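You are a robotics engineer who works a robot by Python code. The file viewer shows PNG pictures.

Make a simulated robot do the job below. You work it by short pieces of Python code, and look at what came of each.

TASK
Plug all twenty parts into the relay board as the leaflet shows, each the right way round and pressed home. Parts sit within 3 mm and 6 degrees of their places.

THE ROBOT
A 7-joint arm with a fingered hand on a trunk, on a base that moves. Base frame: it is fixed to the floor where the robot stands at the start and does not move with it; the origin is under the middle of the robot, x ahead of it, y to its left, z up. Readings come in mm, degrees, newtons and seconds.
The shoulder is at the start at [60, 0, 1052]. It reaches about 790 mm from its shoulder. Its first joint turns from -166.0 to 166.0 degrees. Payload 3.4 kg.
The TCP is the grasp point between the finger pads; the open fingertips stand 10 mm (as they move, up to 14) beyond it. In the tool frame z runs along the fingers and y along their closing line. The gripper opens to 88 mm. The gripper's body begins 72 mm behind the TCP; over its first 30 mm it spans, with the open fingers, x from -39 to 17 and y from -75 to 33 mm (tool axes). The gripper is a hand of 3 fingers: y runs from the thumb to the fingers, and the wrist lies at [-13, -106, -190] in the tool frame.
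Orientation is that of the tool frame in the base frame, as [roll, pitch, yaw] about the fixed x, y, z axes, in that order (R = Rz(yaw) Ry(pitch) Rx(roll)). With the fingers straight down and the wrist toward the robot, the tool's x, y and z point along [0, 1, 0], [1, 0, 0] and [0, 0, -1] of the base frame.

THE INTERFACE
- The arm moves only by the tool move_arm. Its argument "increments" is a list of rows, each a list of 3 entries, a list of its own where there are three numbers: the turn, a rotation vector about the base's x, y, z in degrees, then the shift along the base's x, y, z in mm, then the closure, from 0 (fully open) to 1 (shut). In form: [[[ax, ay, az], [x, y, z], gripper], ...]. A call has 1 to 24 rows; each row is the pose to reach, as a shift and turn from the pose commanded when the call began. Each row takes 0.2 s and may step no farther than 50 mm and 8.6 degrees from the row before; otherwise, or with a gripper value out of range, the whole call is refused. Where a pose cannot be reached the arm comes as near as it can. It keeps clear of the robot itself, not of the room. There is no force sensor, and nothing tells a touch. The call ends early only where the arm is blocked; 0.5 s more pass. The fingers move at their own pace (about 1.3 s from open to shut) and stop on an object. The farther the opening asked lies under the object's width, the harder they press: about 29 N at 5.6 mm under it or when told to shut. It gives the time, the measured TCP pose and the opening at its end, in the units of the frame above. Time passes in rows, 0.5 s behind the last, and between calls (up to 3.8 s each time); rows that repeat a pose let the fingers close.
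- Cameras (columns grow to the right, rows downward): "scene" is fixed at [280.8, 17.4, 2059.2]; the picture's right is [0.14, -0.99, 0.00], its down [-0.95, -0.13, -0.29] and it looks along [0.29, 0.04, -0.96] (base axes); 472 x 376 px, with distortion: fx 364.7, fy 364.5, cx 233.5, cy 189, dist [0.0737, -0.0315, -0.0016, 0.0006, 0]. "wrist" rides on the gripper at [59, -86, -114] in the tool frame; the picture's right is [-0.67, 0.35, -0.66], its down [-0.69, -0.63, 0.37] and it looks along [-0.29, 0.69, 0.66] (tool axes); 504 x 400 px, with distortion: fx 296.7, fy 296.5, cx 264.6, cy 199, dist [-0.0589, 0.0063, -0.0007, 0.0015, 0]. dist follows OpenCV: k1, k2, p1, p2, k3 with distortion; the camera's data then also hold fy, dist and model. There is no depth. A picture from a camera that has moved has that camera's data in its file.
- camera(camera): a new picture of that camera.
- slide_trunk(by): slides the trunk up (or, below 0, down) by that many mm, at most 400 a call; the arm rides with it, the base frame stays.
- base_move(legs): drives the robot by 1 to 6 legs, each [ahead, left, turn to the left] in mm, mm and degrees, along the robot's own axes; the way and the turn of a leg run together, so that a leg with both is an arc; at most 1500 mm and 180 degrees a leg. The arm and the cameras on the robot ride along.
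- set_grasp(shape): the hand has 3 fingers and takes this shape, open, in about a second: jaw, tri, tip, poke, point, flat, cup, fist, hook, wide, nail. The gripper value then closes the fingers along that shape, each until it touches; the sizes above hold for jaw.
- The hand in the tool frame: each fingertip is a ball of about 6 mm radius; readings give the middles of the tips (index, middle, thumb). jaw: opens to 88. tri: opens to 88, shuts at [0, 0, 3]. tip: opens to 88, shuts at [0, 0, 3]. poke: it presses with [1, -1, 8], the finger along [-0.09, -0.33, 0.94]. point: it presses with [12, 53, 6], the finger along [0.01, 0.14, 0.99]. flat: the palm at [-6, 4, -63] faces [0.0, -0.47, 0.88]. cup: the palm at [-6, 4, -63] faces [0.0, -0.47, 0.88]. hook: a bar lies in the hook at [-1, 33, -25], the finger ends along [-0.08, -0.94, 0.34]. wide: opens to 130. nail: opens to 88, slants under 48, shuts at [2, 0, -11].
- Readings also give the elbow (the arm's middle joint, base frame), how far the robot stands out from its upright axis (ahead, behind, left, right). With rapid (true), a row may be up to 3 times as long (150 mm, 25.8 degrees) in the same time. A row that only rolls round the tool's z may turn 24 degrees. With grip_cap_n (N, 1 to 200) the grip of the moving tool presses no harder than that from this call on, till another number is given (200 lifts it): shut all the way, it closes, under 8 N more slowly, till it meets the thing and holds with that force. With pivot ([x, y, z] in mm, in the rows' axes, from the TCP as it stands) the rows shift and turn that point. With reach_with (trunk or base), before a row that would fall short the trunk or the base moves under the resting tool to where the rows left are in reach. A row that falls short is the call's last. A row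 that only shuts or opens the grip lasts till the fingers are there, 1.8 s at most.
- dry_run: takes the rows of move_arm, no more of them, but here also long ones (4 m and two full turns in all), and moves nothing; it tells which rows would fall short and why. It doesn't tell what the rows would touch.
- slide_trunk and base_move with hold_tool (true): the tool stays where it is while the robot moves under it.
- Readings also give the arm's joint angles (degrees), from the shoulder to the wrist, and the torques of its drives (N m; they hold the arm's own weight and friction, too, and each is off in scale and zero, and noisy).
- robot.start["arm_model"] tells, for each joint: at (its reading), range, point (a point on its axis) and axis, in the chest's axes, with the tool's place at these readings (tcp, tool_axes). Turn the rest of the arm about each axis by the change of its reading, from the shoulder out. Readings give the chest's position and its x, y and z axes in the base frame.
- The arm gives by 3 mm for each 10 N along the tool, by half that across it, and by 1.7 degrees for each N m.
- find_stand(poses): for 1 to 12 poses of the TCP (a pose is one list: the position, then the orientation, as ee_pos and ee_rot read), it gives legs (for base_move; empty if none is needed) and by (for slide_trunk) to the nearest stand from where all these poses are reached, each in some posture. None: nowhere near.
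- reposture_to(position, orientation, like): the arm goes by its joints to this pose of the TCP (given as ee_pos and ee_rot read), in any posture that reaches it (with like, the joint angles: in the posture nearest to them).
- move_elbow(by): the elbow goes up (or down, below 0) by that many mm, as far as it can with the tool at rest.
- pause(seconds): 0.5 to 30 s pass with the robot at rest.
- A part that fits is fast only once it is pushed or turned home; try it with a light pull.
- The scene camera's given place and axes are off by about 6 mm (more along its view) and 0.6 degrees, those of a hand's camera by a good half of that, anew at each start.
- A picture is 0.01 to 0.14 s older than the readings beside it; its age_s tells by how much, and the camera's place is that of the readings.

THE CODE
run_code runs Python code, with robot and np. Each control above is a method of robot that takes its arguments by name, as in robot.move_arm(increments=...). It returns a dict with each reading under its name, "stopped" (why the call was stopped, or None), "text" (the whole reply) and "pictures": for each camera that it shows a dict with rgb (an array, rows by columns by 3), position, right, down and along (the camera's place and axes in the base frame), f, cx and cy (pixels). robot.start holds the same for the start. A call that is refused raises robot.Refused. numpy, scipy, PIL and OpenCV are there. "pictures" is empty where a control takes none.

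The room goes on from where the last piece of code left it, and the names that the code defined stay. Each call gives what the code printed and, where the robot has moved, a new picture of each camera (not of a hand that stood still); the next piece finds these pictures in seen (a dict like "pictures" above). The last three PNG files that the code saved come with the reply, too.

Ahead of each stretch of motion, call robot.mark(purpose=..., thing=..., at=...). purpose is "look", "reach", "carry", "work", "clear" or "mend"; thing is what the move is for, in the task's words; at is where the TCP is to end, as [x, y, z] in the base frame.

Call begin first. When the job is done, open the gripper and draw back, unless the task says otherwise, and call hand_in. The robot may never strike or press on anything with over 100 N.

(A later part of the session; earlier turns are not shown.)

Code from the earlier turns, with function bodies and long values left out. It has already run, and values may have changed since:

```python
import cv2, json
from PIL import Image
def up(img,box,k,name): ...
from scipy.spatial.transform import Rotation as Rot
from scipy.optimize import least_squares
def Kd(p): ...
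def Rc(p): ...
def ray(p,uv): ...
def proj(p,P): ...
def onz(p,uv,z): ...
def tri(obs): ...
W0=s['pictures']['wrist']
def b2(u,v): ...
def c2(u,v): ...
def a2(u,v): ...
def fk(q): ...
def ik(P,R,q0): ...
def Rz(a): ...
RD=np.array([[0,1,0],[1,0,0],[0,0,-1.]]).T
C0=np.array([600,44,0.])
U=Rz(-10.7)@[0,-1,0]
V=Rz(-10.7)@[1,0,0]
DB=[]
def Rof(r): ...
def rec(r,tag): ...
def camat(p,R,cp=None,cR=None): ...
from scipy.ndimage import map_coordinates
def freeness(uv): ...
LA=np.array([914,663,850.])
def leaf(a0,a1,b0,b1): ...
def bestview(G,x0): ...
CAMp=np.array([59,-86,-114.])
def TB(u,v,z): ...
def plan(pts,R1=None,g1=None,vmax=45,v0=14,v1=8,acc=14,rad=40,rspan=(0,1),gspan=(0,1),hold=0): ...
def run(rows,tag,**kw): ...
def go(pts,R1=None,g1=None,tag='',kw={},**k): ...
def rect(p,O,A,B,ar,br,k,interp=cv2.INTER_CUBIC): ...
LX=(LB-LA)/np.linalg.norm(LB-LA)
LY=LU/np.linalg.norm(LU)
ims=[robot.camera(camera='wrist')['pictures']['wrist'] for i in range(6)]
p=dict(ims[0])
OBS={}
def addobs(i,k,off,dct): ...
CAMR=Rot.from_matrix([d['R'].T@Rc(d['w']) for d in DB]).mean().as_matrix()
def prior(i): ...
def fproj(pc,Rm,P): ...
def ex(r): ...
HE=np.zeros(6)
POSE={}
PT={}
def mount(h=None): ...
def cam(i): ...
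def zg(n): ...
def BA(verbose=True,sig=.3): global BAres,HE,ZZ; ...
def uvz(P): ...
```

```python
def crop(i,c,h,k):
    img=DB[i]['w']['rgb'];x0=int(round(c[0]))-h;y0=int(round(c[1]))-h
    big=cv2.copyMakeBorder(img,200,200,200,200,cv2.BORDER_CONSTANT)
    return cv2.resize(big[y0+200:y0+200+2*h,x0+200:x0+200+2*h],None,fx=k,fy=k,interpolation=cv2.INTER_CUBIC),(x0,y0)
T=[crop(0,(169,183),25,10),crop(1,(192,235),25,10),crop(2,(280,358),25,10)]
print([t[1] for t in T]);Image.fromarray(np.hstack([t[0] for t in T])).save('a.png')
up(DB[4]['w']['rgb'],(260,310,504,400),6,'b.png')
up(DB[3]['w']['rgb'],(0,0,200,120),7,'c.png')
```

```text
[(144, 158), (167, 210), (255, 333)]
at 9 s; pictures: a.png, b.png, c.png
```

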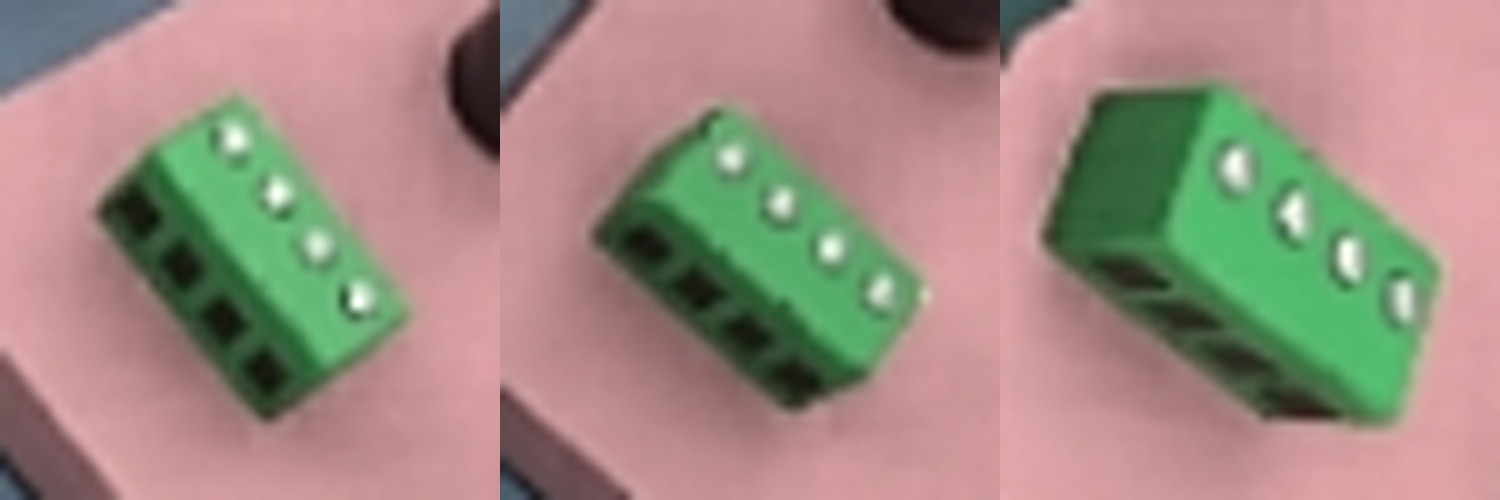

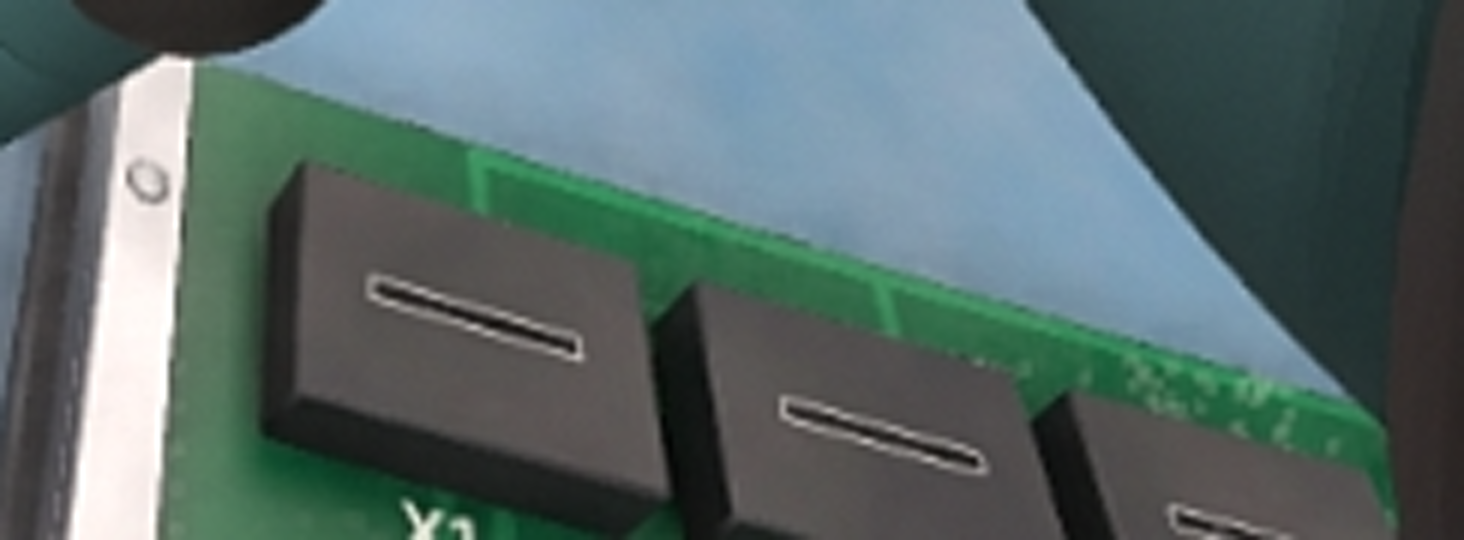

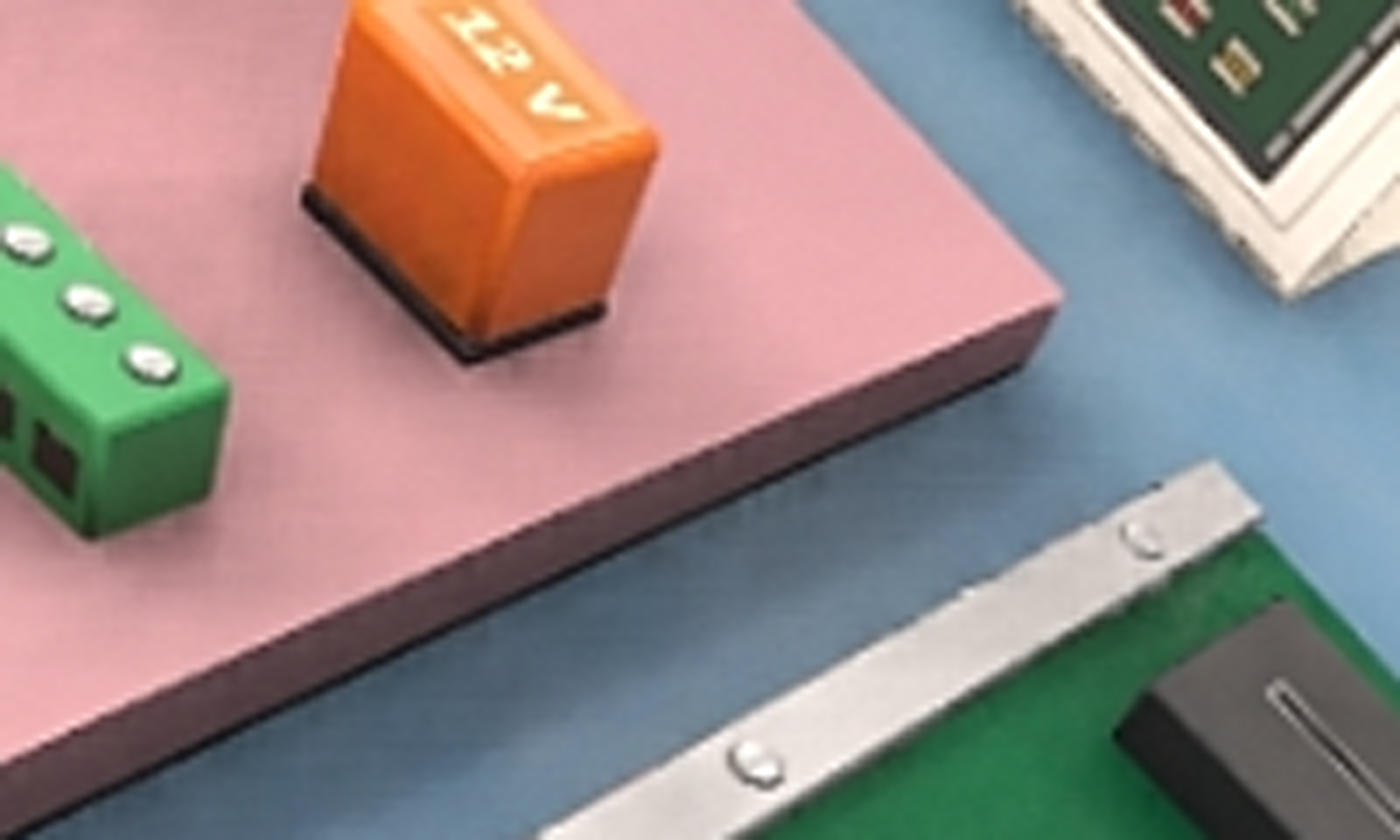

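```python
addobs(4,6,(260,310),dict(X1a=(372,286),X1b=(579,349),X2a=(783,408),X2b=(982,463),X3a=(1173,516),sL3=(147,181)))
addobs(4,5,(0,190),dict(pOLa=(798,976),pOLb=(974,1028)))
addobs(3,7,(0,0),dict(pOLa=(302,207),pOLb=(468,366),tL1b=(28,243),tL1c=(89,303),tL1d=(151,363),pTLb=(92,542),pTLc=(212,498),pLc=(1064,296)))
addobs(0,10,(144,158),dict(tRa=(230,140),tRb=(276,194),tRc=(316,247),tRd=(358,298),pTRa=(95,212),pTRb=(268,424)))
addobs(1,10,(167,210),dict(tRa=(231,157),tRb=(280,203),tRc=(329,248),tRd=(379,292),pTRa=(90,238),pTRb=(295,412)))
addobs(2,10,(255,333),dict(tRa=(235,168),tRb=(294,215),tRc=(349,259),tRd=(402,300),pTRa=(40,243),pTRb=(265,420),pTRd=(95,93)))
def zg(n): return 'top' if n[0] in 'JUKFCX' else (n[0] if n[0] in 'spt' else n)
BA()
for n in sorted(PT):
    if n[0] in 'pt' or n[:2] in('J1','F3'): print(n,uvz(PT[n]))
```

```text
0 [ 0.3   0.3   0.34  0.03 -0.06 -0.  ] rms 0.15 []
1 [-0.45 -0.09 -0.34  0.01  0.07  0.  ] rms 0.14 []
2 [-0.08 -0.22  0.07 -0.01  0.02 -0.  ] rms 0.15 []
3 [ 0.21 -0.27 -0.09 -0.02 -0.02  0.02] rms 0.12 []
4 [ 0.    0.29  0.03 -0.   -0.   -0.  ] rms 0.16 []
HE [-2.24  0.74  4.78 -0.04  0.01 -0.16] sd [1.86 2.5  1.88 0.09 0.07 0.08] {'p': np.float64(859.9), 's': np.float64(868.4), 't': np.float64(881.0), 'top': np.float64(880.2)}
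F3a [157.71 -70.06 880.2 ]
F3b [173.69 -69.96 880.2 ]
J1a [-162.28  -69.26  880.2 ]
J1b [-153.31  -69.18  880.2 ]
J1c [-144.2   -69.12  880.2 ]
J1d [-135.45  -65.1   880.2 ]
pLc [-251.24  149.05  859.87]
pOLa [-303.19   39.78  859.87]
pOLb [-274.06   40.26  859.87]
pTLb [-270.33  -20.94  859.87]
pTLc [-270.01   -4.56  859.87]
pTRa [292.37 -88.06 859.87]
pTRb [329.3  -87.99 859.87]
pTRd [292.15 -71.25 859.87]
tL1b [-293.17  -10.83  881.04]
tL1c [-284.3   -10.94  881.04]
tL1d [-275.31  -10.96  881.04]
tRa [296.56 -78.   881.04]
tRb [305.81 -77.96 881.04]
tRc [314.7  -78.05 881.04]
tRd [323.57 -77.9  881.04]
at 9 s; pictures: none, as the robot has not moved
```

```python
def tproj(P,h=None):
    cp,cR=mount(h);return fproj(cp,cR,np.array(P,float))
def ballpts(c,r,h=None):
    cp,cR=mount(h);d=np.array(c)-cp;d/=np.linalg.norm(d);a=np.cross(d,[0,0,1]);a/=np.linalg.norm(a);b=np.cross(d,a)
    t=np.linspace(0,2*np.pi,40);return tproj(c+r*(np.outer(np.cos(t),a)+np.outer(np.sin(t),b)),h)
def poly(im,uv,off,k,col,closed=False):
    q=((np.array(uv)-off+.5)*k-.5)*16;cv2.polylines(im,[q.round().astype(np.int32)],closed,col,1,cv2.LINE_AA,4)
out=[]
for i in (0,3):
  row=[]
  for c in [(290,187),(203,342)]:
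    im,off=crop(i,c,35,10)
    for t in DB[i]['tips']:
        poly(im,ballpts(t,6,np.r_[0,0,0,HE[3:]]),off,10,(255,0,0));poly(im,ballpts(t,6),off,10,(0,255,255))
    row.append(im);print(off)
  out.append(np.hstack(row))
Image.fromarray(np.vstack(out)).save('a.png')
```

```text
(255, 152)
(168, 307)
(255, 152)
(168, 307)
at 9 s; pictures: a.png
```

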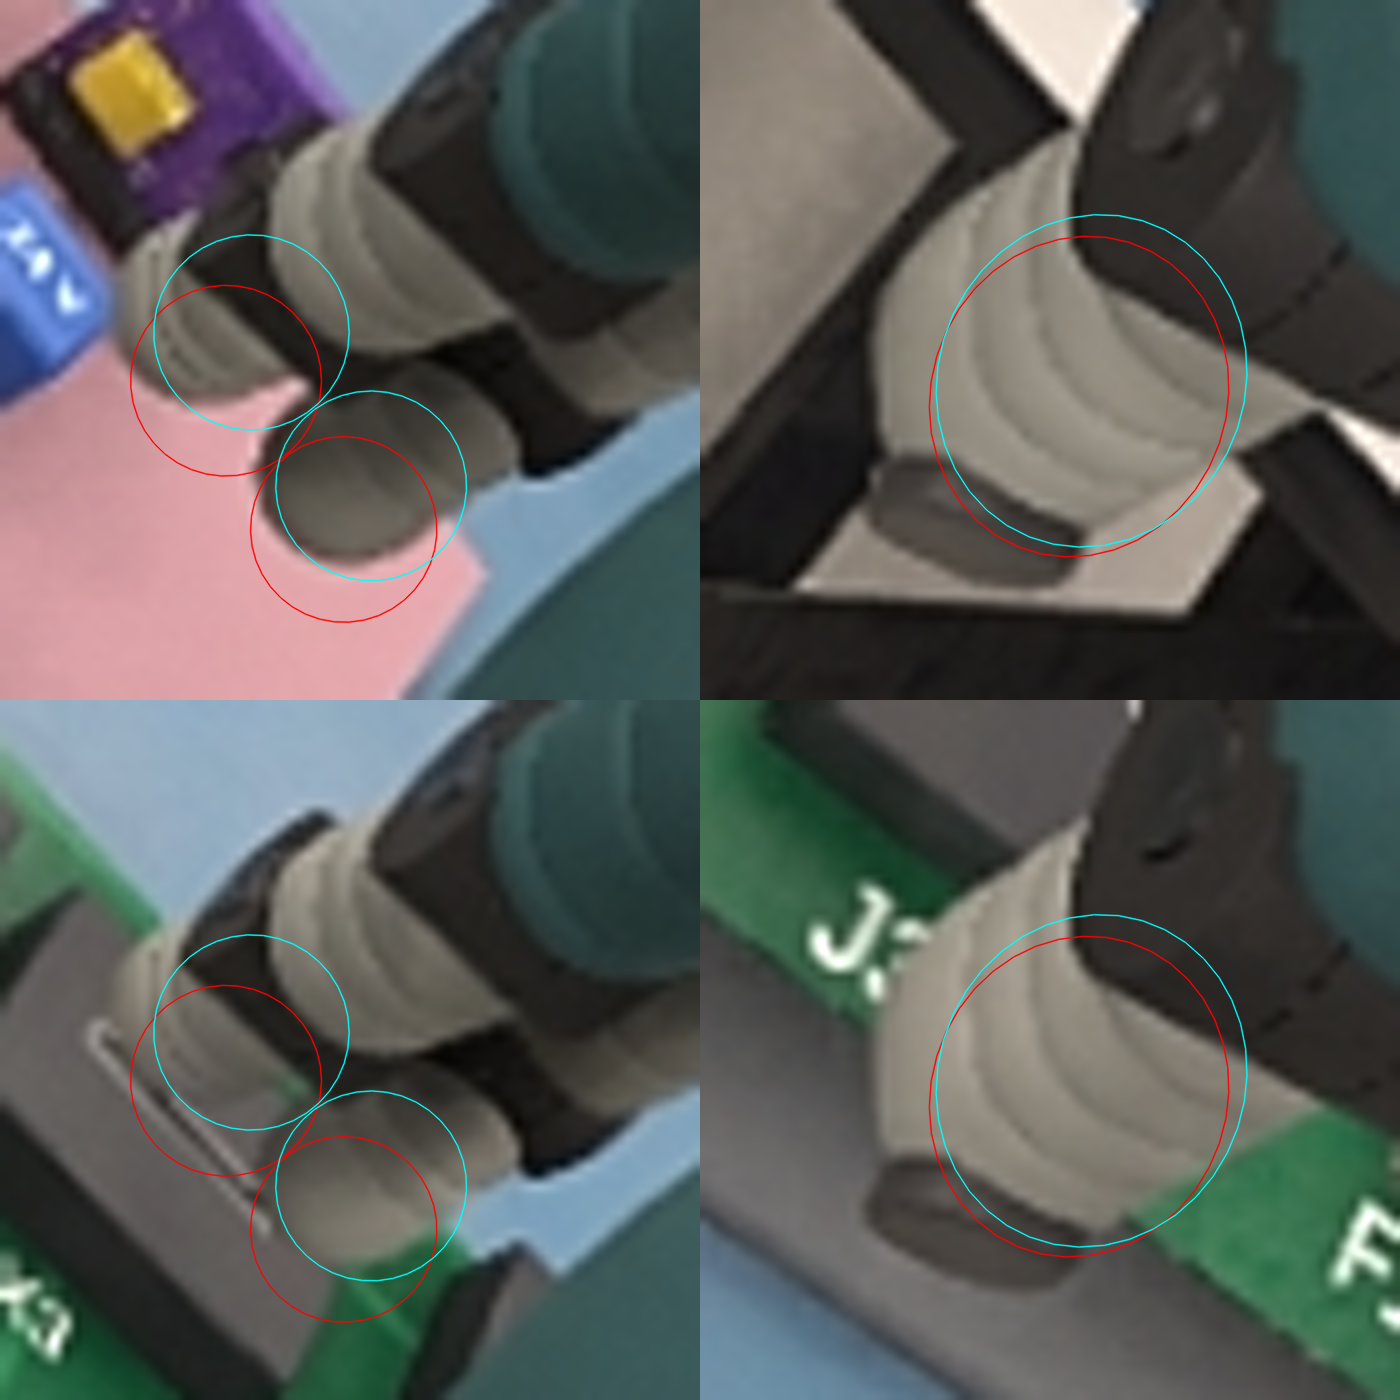

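```python
def topview(i,ur,vr,z,k,grid=10):
    im=rect(cam(i),TB(0,0,z),U,V,ur,vr,k).copy()
    if grid:
        for u in range(int(np.ceil(ur[0]/grid))*grid,int(ur[1]),grid):
            x=int(round((u-ur[0])*k));cv2.line(im,(x,0),(x,8),(255,255,0));cv2.putText(im,str(u),(x-12,20),0,.35,(255,255,0))
        for v in range(int(np.ceil(vr[0]/grid))*grid,int(vr[1]),grid):
            y=int(round((vr[1]-v)*k));cv2.line(im,(0,y),(8,y),(255,255,0));cv2.putText(im,str(v),(10,y+4),0,.35,(255,255,0))
    return im
Image.fromarray(topview(3,(-190,-30),(-100,30),ZZ['top'],9)).save('a.png')
Image.fromarray(topview(2,(-50,200),(-100,135),ZZ['top'],5.5)).save('b.png')
```

```text
at 9 s; pictures: a.png, b.png
```

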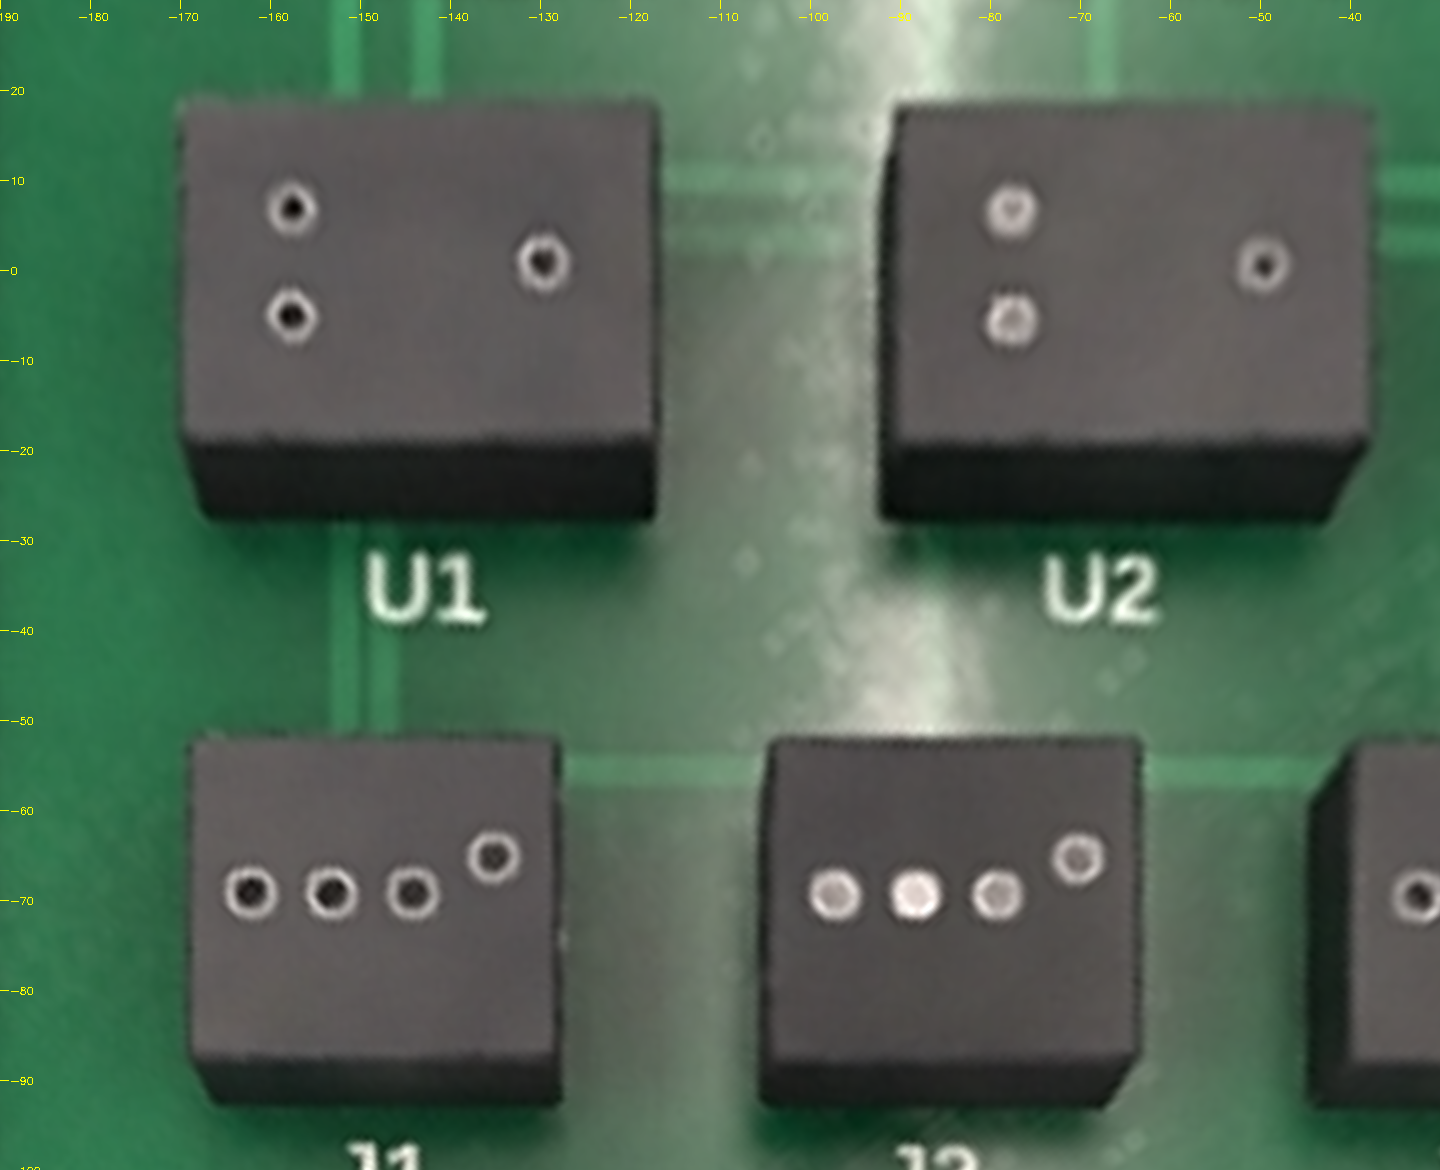

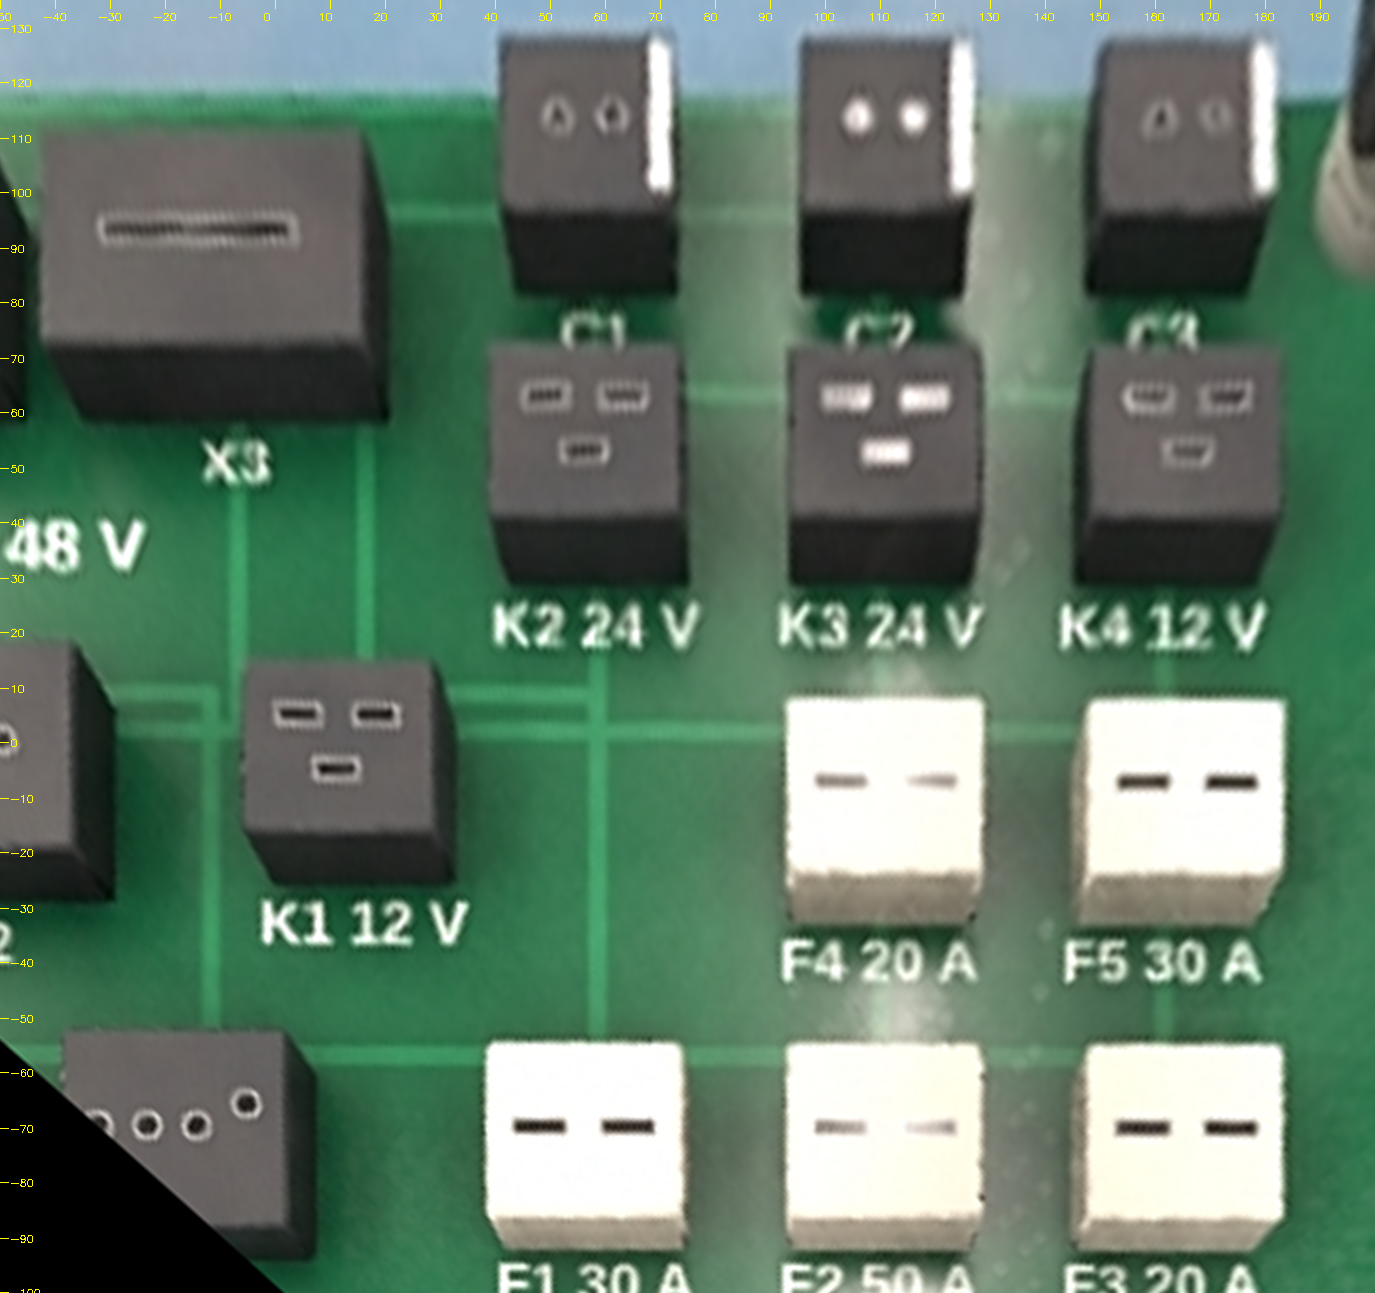

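```python
YB=-10.83
RB=Rz(YB)@RD
def gof(w): return float(np.clip(1-w/88,0,1))
def fl(p): return [round(float(a),1) for a in p]
robot.mark(purpose='reach',thing='terminal block for J1',at=fl(TB(-288.8,-12.8,875)))
r=go([TB(-288.8,-14,960),TB(-288.8,-14,920)],RB,gof(34),tag='hover tL1',rspan=(0,.9),gspan=(0,.6))
print(r['fingertips'])
up(DB[-1]['w']['rgb'],(0,60,360,400),4,'a.png')
```

```text
5 hover tL1 t 10.7 pos [641.9, 329.4, 920.0] rot [179.8, -0.1, 78.8] open 33.0 q [-2.8, 37.2, 46.8, 97.6, -75.7, 48.3, 88.4] stopped None
   rows 6 meas-cmd [ 2.04 -0.98  0.  ] cam-cmd [ 2.05 -0.84 -0.51] rot [ 0.06 -0.22 -0.37] tq [0.14, -8.94, 2.6, -3.92, -0.35, -0.07, 0.05]
[[4.9, 22.0, 3.1], [-9.7, 21.9, 2.7], [-0.9, -23.2, 1.8]]
at 11 s; pictures: scene, wrist, a.png
```

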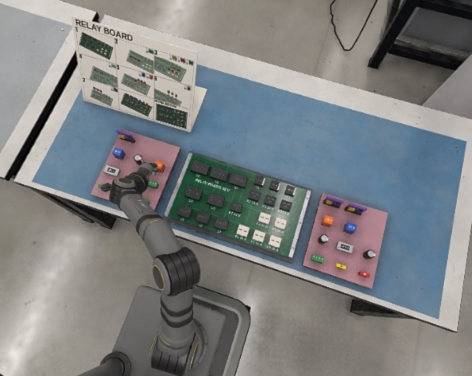

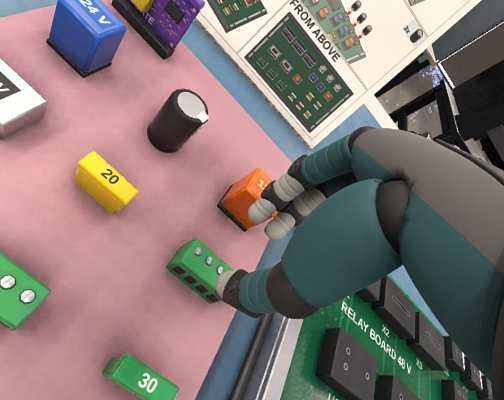

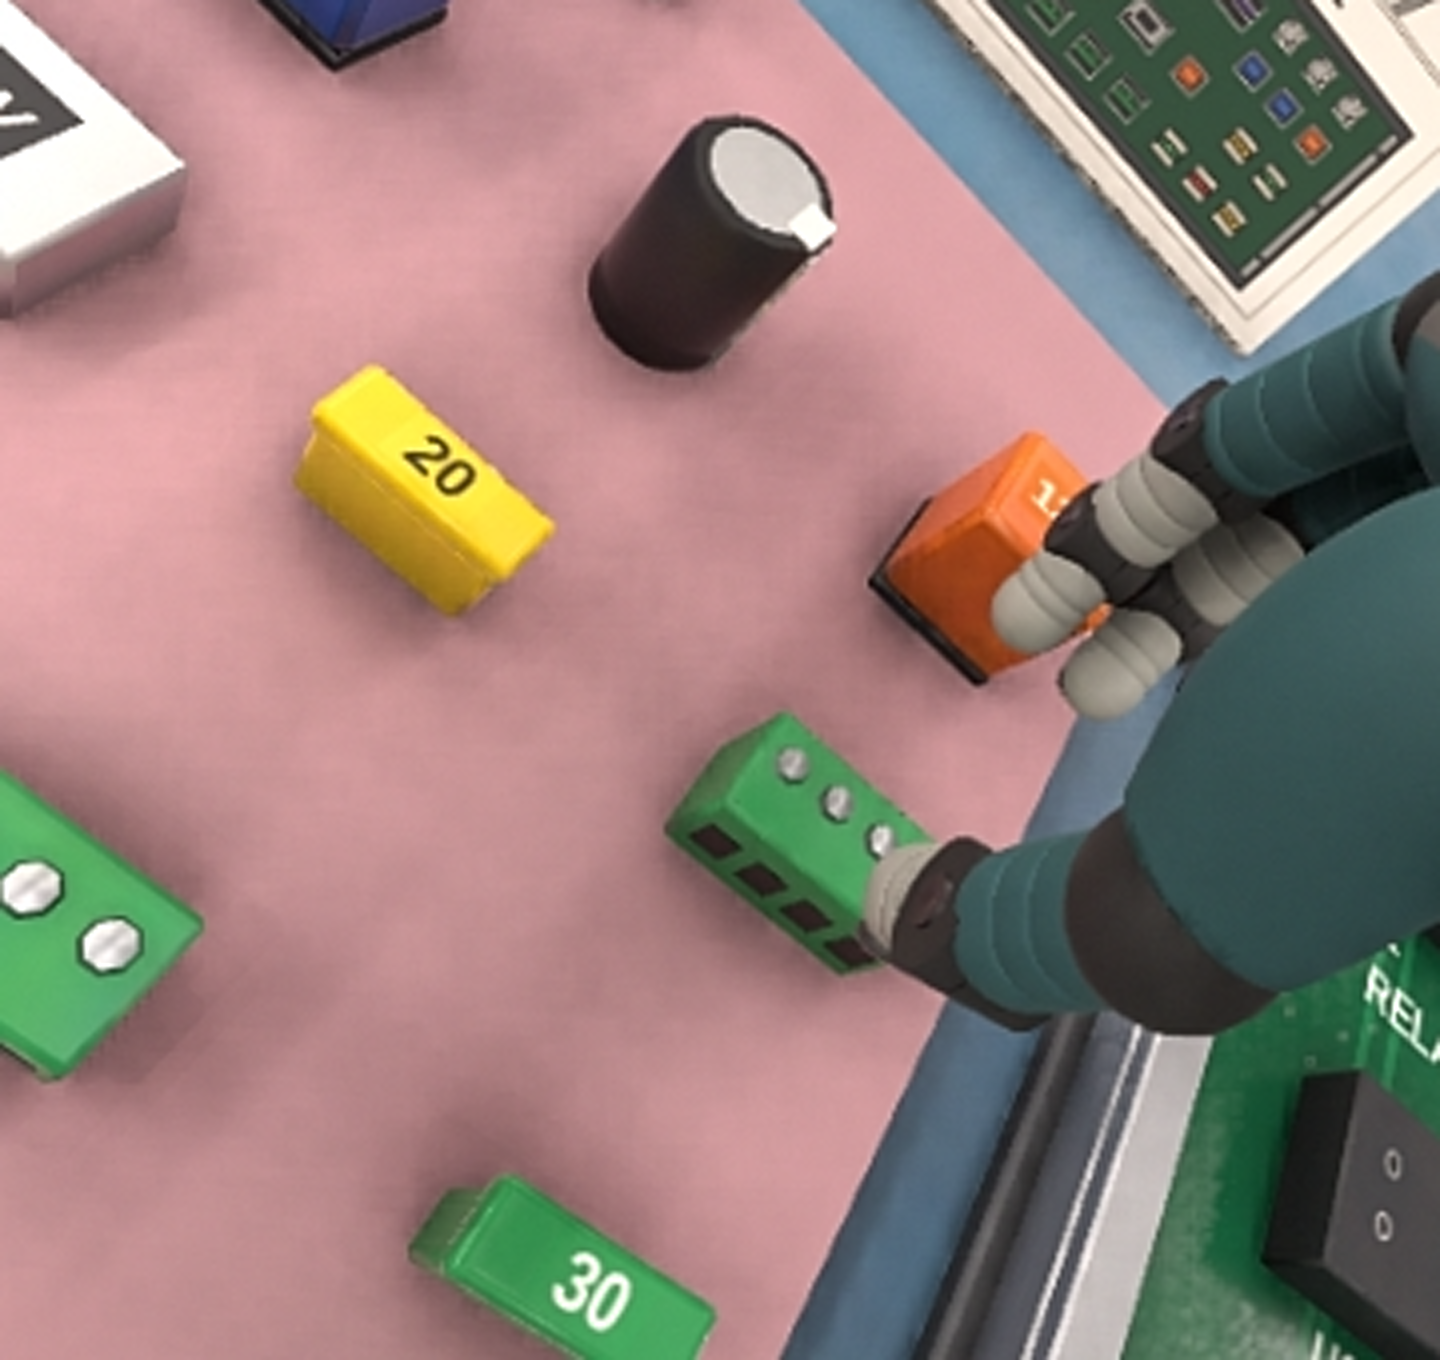

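```python
addobs(5,4,(0,60),dict(tL1a=(792,764),tL1b=(836,802),tL1c=(880,840),pOLa=(867,581),pOLb=(982,686),pTLa=(665,828),pTLb=(842,975),U1a=(1393,1164),U1b=(1383,1226),tL2c=(32,888),tL2d=(111,944),pBLb=(337,71),pBLc=(447,17)))
addobs(4,5,(0,190),dict(pBLb=(96,728),pBLc=(210,607)))
def gray(a): return cv2.cvtColor(a,cv2.COLOR_RGB2GRAY).astype('f4')
def subpk(m):
    y,x=np.unravel_index(m.argmax(),m.shape)
    if 0<x<m.shape[1]-1 and 0<y<m.shape[0]-1:
        dx=.5*(m[y,x-1]-m[y,x+1])/(m[y,x-1]-2*m[y,x]+m[y,x+1]);dy=.5*(m[y-1,x]-m[y+1,x])/(m[y-1,x]-2*m[y,x]+m[y+1,x]);return x+dx,y+dy,m[y,x]
    return x,y,-1
def match(i,j,P,A,B,h=10,sr=6,k=3):
    t=gray(rect(cam(i),P,A,B,(-h,h),(-h,h),k));im=gray(rect(cam(j),P,A,B,(-h-sr,h+sr),(-h-sr,h+sr),k))
    x,y,sc=subpk(cv2.matchTemplate(im,t,cv2.TM_CCOEFF_NORMED));return (x/k-sr),-(y/k-sr),sc
Image.fromarray(np.hstack([rect(cam(i),LA,LX,LY,(230,430),(0,170),3.5) for i in (4,5)])).save('a.png')
for n,(a,b) in enumerate([(305,35),(395,35),(395,85),(305,85),(350,60),(265,40),(270,75),(345,98),(345,140),(365,125)]):
    P=LA+LX*a+LY*b;dx,dy,sc=match(4,5,P,LX,LY,13,12);print(n,round(dx,1),round(dy,1),round(sc,2),proj(cam(5),P))
    if sc>.7:
        nm='l%d'%n;OBS[(4,nm)]=proj(cam(4),P)[0];OBS[(5,nm)]=proj(cam(5),P+LX*dx+LY*dy)[0];PT[nm]=P
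BA()
for n in sorted(PT):
    if n[0] in 'pt' or n[:2] in('J1','F3'): print(n,uvz(PT[n]))
print(uvz(POSE[5][0]))
```

```text
0 -3.2 -6.2 0.98 [[264.26  53.78]]
1 -3.8 -6.1 0.97 [[317.6  116.69]]
2 -3.8 -6.4 0.99 [[352.38  86.25]]
3 -3.3 -6.6 0.98 [[300.27  19.09]]
4 -3.6 -6.4 0.9 [[309.44  70.23]]
5 -2.9 -6.5 0.99 [[241.43  19.51]]
6 6.7 -12.0 -1 [[270.2   -2.03]]
7 -3.5 -6.6 0.96 [[334.02  41.32]]
8 9.5 -9.5 0.98 [[365.59  12.52]]
9 -3.6 -6.8 0.99 [[365.37  38.47]]
0 [ 0.27  0.26  0.37  0.04 -0.06 -0.02] rms 0.15 []
1 [-0.35 -0.16 -0.31  0.02  0.06 -0.01] rms 0.14 []
2 [ 0.01 -0.18  0.04  0.01  0.02 -0.01] rms 0.16 []
3 [ 0.07 -0.12 -0.21  0.02 -0.03  0.  ] rms 0.16 []
4 [ 0.21  0.15 -0.08 -0.02 -0.03 -0.06] rms 1.53 [('l8', array([0.7, 9.4]))]
5 [-0.22  0.06  0.2  -0.04  0.05  0.09] rms 0.33 [('l8', array([-0.1, -2. ]))]
HE [-3.87 -0.19  4.62 -0.07 -0.04 -0.25] sd [1.71 2.4  1.29 0.08 0.05 0.07] {'l0': np.float64(864.2), 'l1': np.float64(864.8), 'l2': np.float64(910.9), 'l3': np.float64(910.2), 'l4': np.float64(887.3), 'l5': np.float64(868.0), 'l7': np.float64(922.5), 'l8': np.float64(966.6), 'l9': np.float64(947.4), 'p': np.float64(860.4), 's': np.float64(868.6), 't': np.float64(881.1), 'top': np.float64(880.3)}
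F3a [159.29 -70.6  880.31]
F3b [175.28 -70.48 880.31]
J1a [-160.81  -70.25  880.31]
J1b [-151.84  -70.16  880.31]
J1c [-142.73  -70.08  880.31]
J1d [-133.99  -66.05  880.31]
pBLb [-422.6    39.33  860.38]
pBLc [-422.79   64.82  860.38]
pLc [-249.9   147.58  860.38]
pOLa [-301.77   38.76  860.38]
pOLb [-272.2    39.23  860.38]
pTLa [-305.62  -22.13  860.38]
pTLb [-268.7   -22.55  860.38]
pTLc [-268.41   -5.93  860.38]
pTRa [293.95 -88.57 860.38]
pTRb [330.9  -88.44 860.38]
pTRd [293.55 -71.76 860.38]
tL1a [-300.71  -12.04  881.08]
tL1b [-291.89  -11.99  881.08]
tL1c [-282.96  -12.06  881.08]
tL1d [-273.97  -12.04  881.08]
tL2c [-357.54  -77.05  881.08]
tL2d [-348.67  -77.05  881.08]
tRa [298.27 -78.29 881.08]
tRb [307.52 -78.24 881.08]
tRc [316.42 -78.31 881.08]
tRd [325.3  -78.15 881.08]
[-288.31  -12.05  919.94]
at 11 s; pictures: a.png
```

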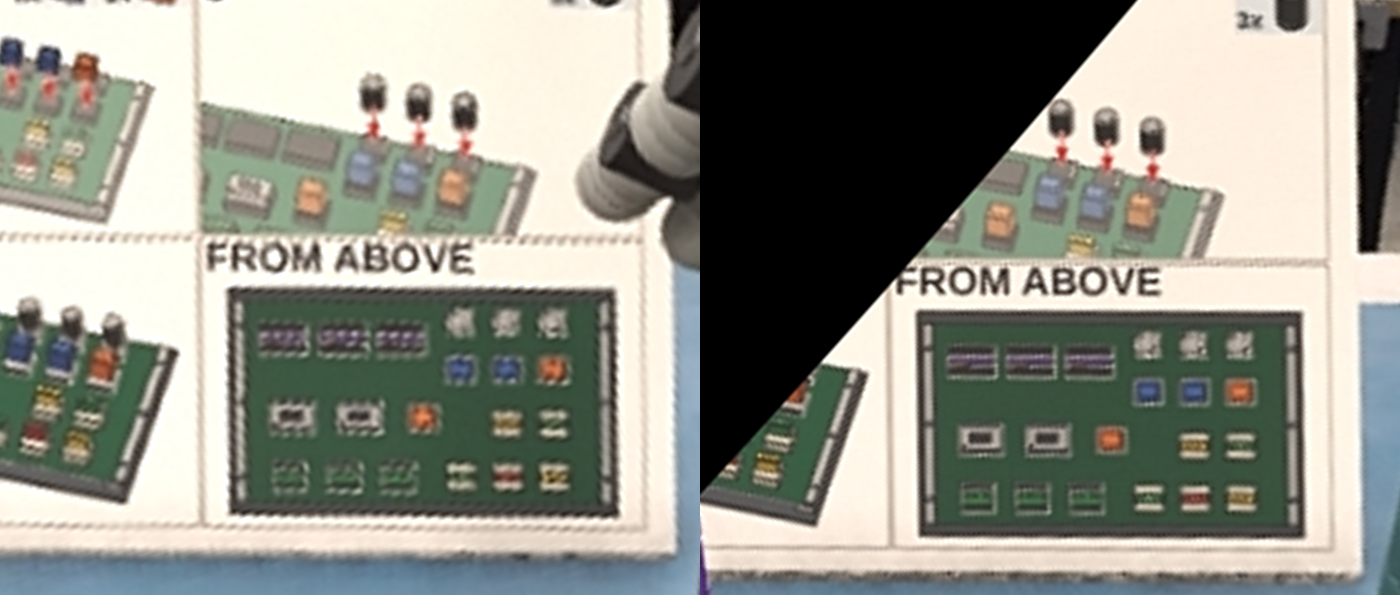

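```python
for i in (4,5): OBS.pop((i,'l8'))
BA(False)
row=[]
for i,c in [(3,(290,187)),(5,(270,215)),(5,(230,285))]:
    im,off=crop(i,c,28,9)
    for t in DB[i]['tips']: poly(im,ballpts(t,6),off,9,(0,255,255))
    row.append(im)
Image.fromarray(np.hstack(row)).save('a.png')

from scipy.spatial import ConvexHull
_s=Rot.random(60,random_state=1).apply([1,0,0.]);SPH=np.vstack([_s,np.eye(3),-np.eye(3)])
def rbox(w,d,z0,z1,r=0,cx=0,cy=0):
    c=np.array([[cx+a*(w/2-r),cy+b*(d/2-r),z] for a in(-1,1) for b in(-1,1) for z in(z0+r,z1-r)]);return c,r
def rcyl(R,z0,z1,r=0,cx=0,cy=0):
    t=np.linspace(0,2*np.pi,48,endpoint=False);return np.vstack([np.c_[cx+(R-r)*np.cos(t),cy+(R-r)*np.sin(t),np.full(48,z)] for z in(z0+r,z1-r)]),r
KW,DW=Kd(W0);F=W0['f']
def undist(uv): return cv2.undistortPointsIter(np.array(uv,float).reshape(-1,1,2),KW,DW,None,None,(3,30,1e-9)).reshape(-1,2)
def dist(n): return fproj(np.zeros(3),np.eye(3),np.c_[n,np.ones(len(n))])
def tocam(P,pp,PR,cp,cR): return (P@PR.T+pp-cp)@cR
def outline(Q,r,step=1.5):
    X=(Q[:,None,:]+r*SPH[None]).reshape(-1,3) if r>0 else Q
    n=X[:,:2]/X[:,2:];H=n[ConvexHull(n).vertices];H=np.vstack([H,H[:1]])
    sl=np.r_[0,np.cumsum(np.linalg.norm(np.diff(H,axis=0),axis=1))];t=np.arange(0,sl[-1],step/F)
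    g=lambda t:np.c_[np.interp(t%sl[-1],sl,H[:,0]),np.interp(t%sl[-1],sl,H[:,1])]
    pt=g(t);tg=g(t+.3/F)-g(t-.3/F);tg/=np.linalg.norm(tg,axis=1)[:,None]
    t2=g(t+1.5/F)-g(t-1.5/F);t2/=np.linalg.norm(t2,axis=1)[:,None]
    return pt,np.c_[tg[:,1],-tg[:,0]],(tg*t2).sum(1)>.992,H
def inside(H,n,m):
    e=np.diff(H,axis=0);e/=np.linalg.norm(e,axis=1)[:,None]+1e-12;N=np.c_[e[:,1],-e[:,0]]
    return (((n[:,None,:]-H[None,:-1])*N[None]).sum(2).max(1))<m/F
def samp(img,uv): return np.stack([map_coordinates(img[...,c],[uv[...,1],uv[...,0]],order=1,mode='nearest') for c in range(3)],-1)
def hsv(c): 
    return cv2.cvtColor((np.clip(c,0,255)/255).astype('f4').reshape(-1,1,3),cv2.COLOR_RGB2HSV).reshape(-1,3)
def cls(name,c):
    h,s_,v=hsv(c).T
    if name=='green': return (h>100)&(h<160)&(s_>.3)
    if name=='yellow': return (h>35)&(h<65)&(s_>.5)
    if name=='red': return ((h>345)|(h<12))&(s_>.6)
    if name=='orange': return (h>8)&(h<38)&(s_>.55)
    if name=='blue': return (h>205)&(h<255)&(s_>.4)
    if name=='purple': return (h>250)&(h<300)&(s_>.35)
    if name=='black': return v<.3
    return np.ones(len(h),bool)
def handmask(i):
    m=np.zeros((400,504),np.uint8);tp=DB[i]['tips']
    def cap(a,b,r0,r1):
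        for t in np.linspace(0,1,14):
            cv2.fillPoly(m,[ballpts(a+(b-a)*t,r0+(r1-r0)*t).round().astype(np.int32)],1)
    for t in tp[:2]: cap(t,np.array([t[0],t[1]*.55+26,-38]),6.6,8.5)
    t=tp[2];cap(t,np.array([t[0]+2,t[1]*.55-22,-34]),7.3,9.5);cap(np.array([t[0]+2,t[1]*.55-22,-34]),np.array([3,-18,-70.]),10,21)
    return m
def edges(i,prims,cols,pp,PR,cp,cR,sr,minc=18):
    img=DB[i]['w']['rgb'].astype('f4');hm=handmask(i);O=[outline(tocam(P,pp,PR,cp,cR),r) for P,r in prims];E=[]
    for k,(pt,N,ok,H) in enumerate(O):
        if cols[k] is None: continue
        for j in range(len(O)):
            if j!=k: ok=ok&~inside(O[j][3],pt,.3)
        ss=np.arange(-sr-2,sr+2.01,.25);uv=dist((pt[:,None]+N[:,None]*ss[None,:,None]/F).reshape(-1,2)).reshape(len(pt),len(ss),2)
        c=samp(img,uv);g=np.linalg.norm(c[:,6:]-c[:,:-6],axis=2);sg=ss[3:-3]
        for a in np.where(ok)[0]:
            ci=cls(cols[k],c[a]);best=None
            for b in range(5,len(sg)-5):
                if g[a,b]>=g[a,b-1] and g[a,b]>g[a,b+1] and g[a,b]>minc and ci[max(0,b+3-7)]:
                    sc=g[a,b]*np.exp(-(sg[b]/(sr*1.2))**2)*(1 if cols[k]=='any' or not ci[min(len(ss)-1,b+3+7)] else .4)
                    if best is None or sc>best[0]: best=(sc,b)
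            if best is None: continue
            b=best[1];w=g[a,b-3:b+4]-g[a,b-3:b+4].min();s0=(w*sg[b-3:b+4]).sum()/w.sum()
            e=pt[a]+N[a]*s0/F;x,y=dist(e[None])[0]
            if not(2<x<501 and 2<y<397) or hm[int(round(y)),int(round(x))]: continue
            E.append((k,*e,*N[a]))
    return np.array(E).reshape(-1,5)
def eres(E,prims,pp,PR,cp,cR):
    out=np.zeros(len(E))
    for k,(P,r) in enumerate(prims):
        m=E[:,0]==k
        if not m.any(): continue
        Q=tocam(P,pp,PR,cp,cR);e=E[m,1:3];N=E[m,3:5]
        pl=np.c_[N,-(N*e).sum(1)];nl=np.linalg.norm(pl,axis=1)
        out[m]=(((pl@Q.T)+r*nl[:,None])/Q[:,2][None]).max(1)*F
    return out
def draw(i,prims,pp,PR,cp,cR,E=None,h=48,k=7,extra=None):
    c=fproj(cp,cR,np.vstack([P for P,r in prims]).mean(0)@PR.T+pp);im,off=crop(i,c,h,k)
    for P,r in prims: poly(im,dist(outline(tocam(P,pp,PR,cp,cR),r)[0]),off,k,(0,255,255),True)
    if E is not None and len(E):
        for q in (dist(E[:,1:3])-off+.5)*k-.5: cv2.circle(im,(int(round(q[0])),int(round(q[1]))),1,(255,0,0),-1)
    if extra is not None:
        for q in (fproj(cp,cR,extra)-off+.5)*k-.5: cv2.drawMarker(im,(int(round(q[0])),int(round(q[1]))),(255,0,255),0,10)
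    return im
RT=np.c_[U,V,[0,0,1]]
def campose(i): c=cam(i);return c['position'],Rc(c)
MODEL={'term':(lambda d:[rbox(d[0],d[1],0,d[2],d[3])],['green'],np.array([38,18,20,1.2]))}
def fitworld(kind,items,freed=False,sr=(4,2,1.5),z=None,show='b.png',dsig=2):
    # items: list of (u,v,yaw,[images])
    fn,cols,d0=MODEL[kind];z=ZZ['p'] if z is None else z;nd=len(d0)
    x=np.r_[d0,z,np.ravel([it[:3] for it in items])].astype(float);x0=x.copy()
    def ps(x,j): a=x[nd+1+3*j:nd+4+3*j];return TB(a[0],a[1],x[nd]),RT@Rz(a[2])
    for s_ in sr:
        EE={(j,i):edges(i,fn(x[:nd]),cols,*ps(x,j),*campose(i),s_) for j,it in enumerate(items) for i in it[3]};CP={i:campose(i) for j,i in EE}
        def f(x): return np.concatenate([(x[:nd]-d0)/(dsig if freed else .001),[(x[nd]-z)/(.3 if freed else .02)],(x[nd+1:]-x0[nd+1:])/10]+[eres(E,fn(x[:nd]),*ps(x,j),*CP[i])/.5 for (j,i),E in EE.items()])
        x=least_squares(f,x,loss='cauchy',diff_step=None).x
    print(kind,'dims',x[:nd],'z',x[nd].round(2),'poses',x[nd+1:].reshape(-1,3),{k:(len(E),np.median(np.abs(eres(E,fn(x[:nd]),*ps(x,k[0]),*CP[k[1]]))).round(2)) for k,E in EE.items() if len(E)})
    if freed: MODEL[kind]=(fn,cols,x[:nd].copy())
    if show: sheet([draw(i,fn(x[:nd]),*ps(x,j),*CP[i],E,h=45,k=5) for (j,i),E in EE.items()],show)
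    return x[nd+1:].reshape(-1,3)
def sheet(ims,name,n=3):
    n=min(n,len(ims));ims=ims+[ims[0]*0]*(-len(ims)%n);Image.fromarray(np.vstack([np.hstack(ims[a:a+n]) for a in range(0,len(ims),n)])).save(name)
X=fitworld('term',[(-287.4,-14,0,[3,5]),(312,-80,0,[0,1,2]),(-362,-79,0,[5])],True)
im=DB[5]['w']['rgb'].copy();im[handmask(5)>0]//=2;up(im,(150,120,400,340),4,'c.png')
```

```text
HE [-4.1  -0.22  4.78 -0.06 -0.04 -0.26] sd [1.72 2.4  1.3  0.08 0.05 0.07] {'l0': np.float64(863.9), 'l1': np.float64(864.4), 'l2': np.float64(910.5), 'l3': np.float64(909.9), 'l4': np.float64(887.0), 'l5': np.float64(867.9), 'l7': np.float64(922.2), 'l9': np.float64(947.1), 'p': np.float64(860.3), 's': np.float64(868.4), 't': np.float64(881.0), 'top': np.float64(880.1)}
term dims [37.43 17.15 19.88  0.3 ] z 860.07 poses [[-287.13  -14.25   -1.49]
 [ 312.46  -80.03   -1.58]
 [-361.64  -78.82    0.05]] {(0, 3): (62, np.float64(0.06)), (0, 5): (94, np.float64(0.12)), (1, 0): (44, np.float64(0.14)), (1, 1): (48, np.float64(0.12)), (1, 2): (17, np.float64(0.14)), (2, 5): (94, np.float64(0.11))}
at 11 s; pictures: a.png, b.png, c.png
```

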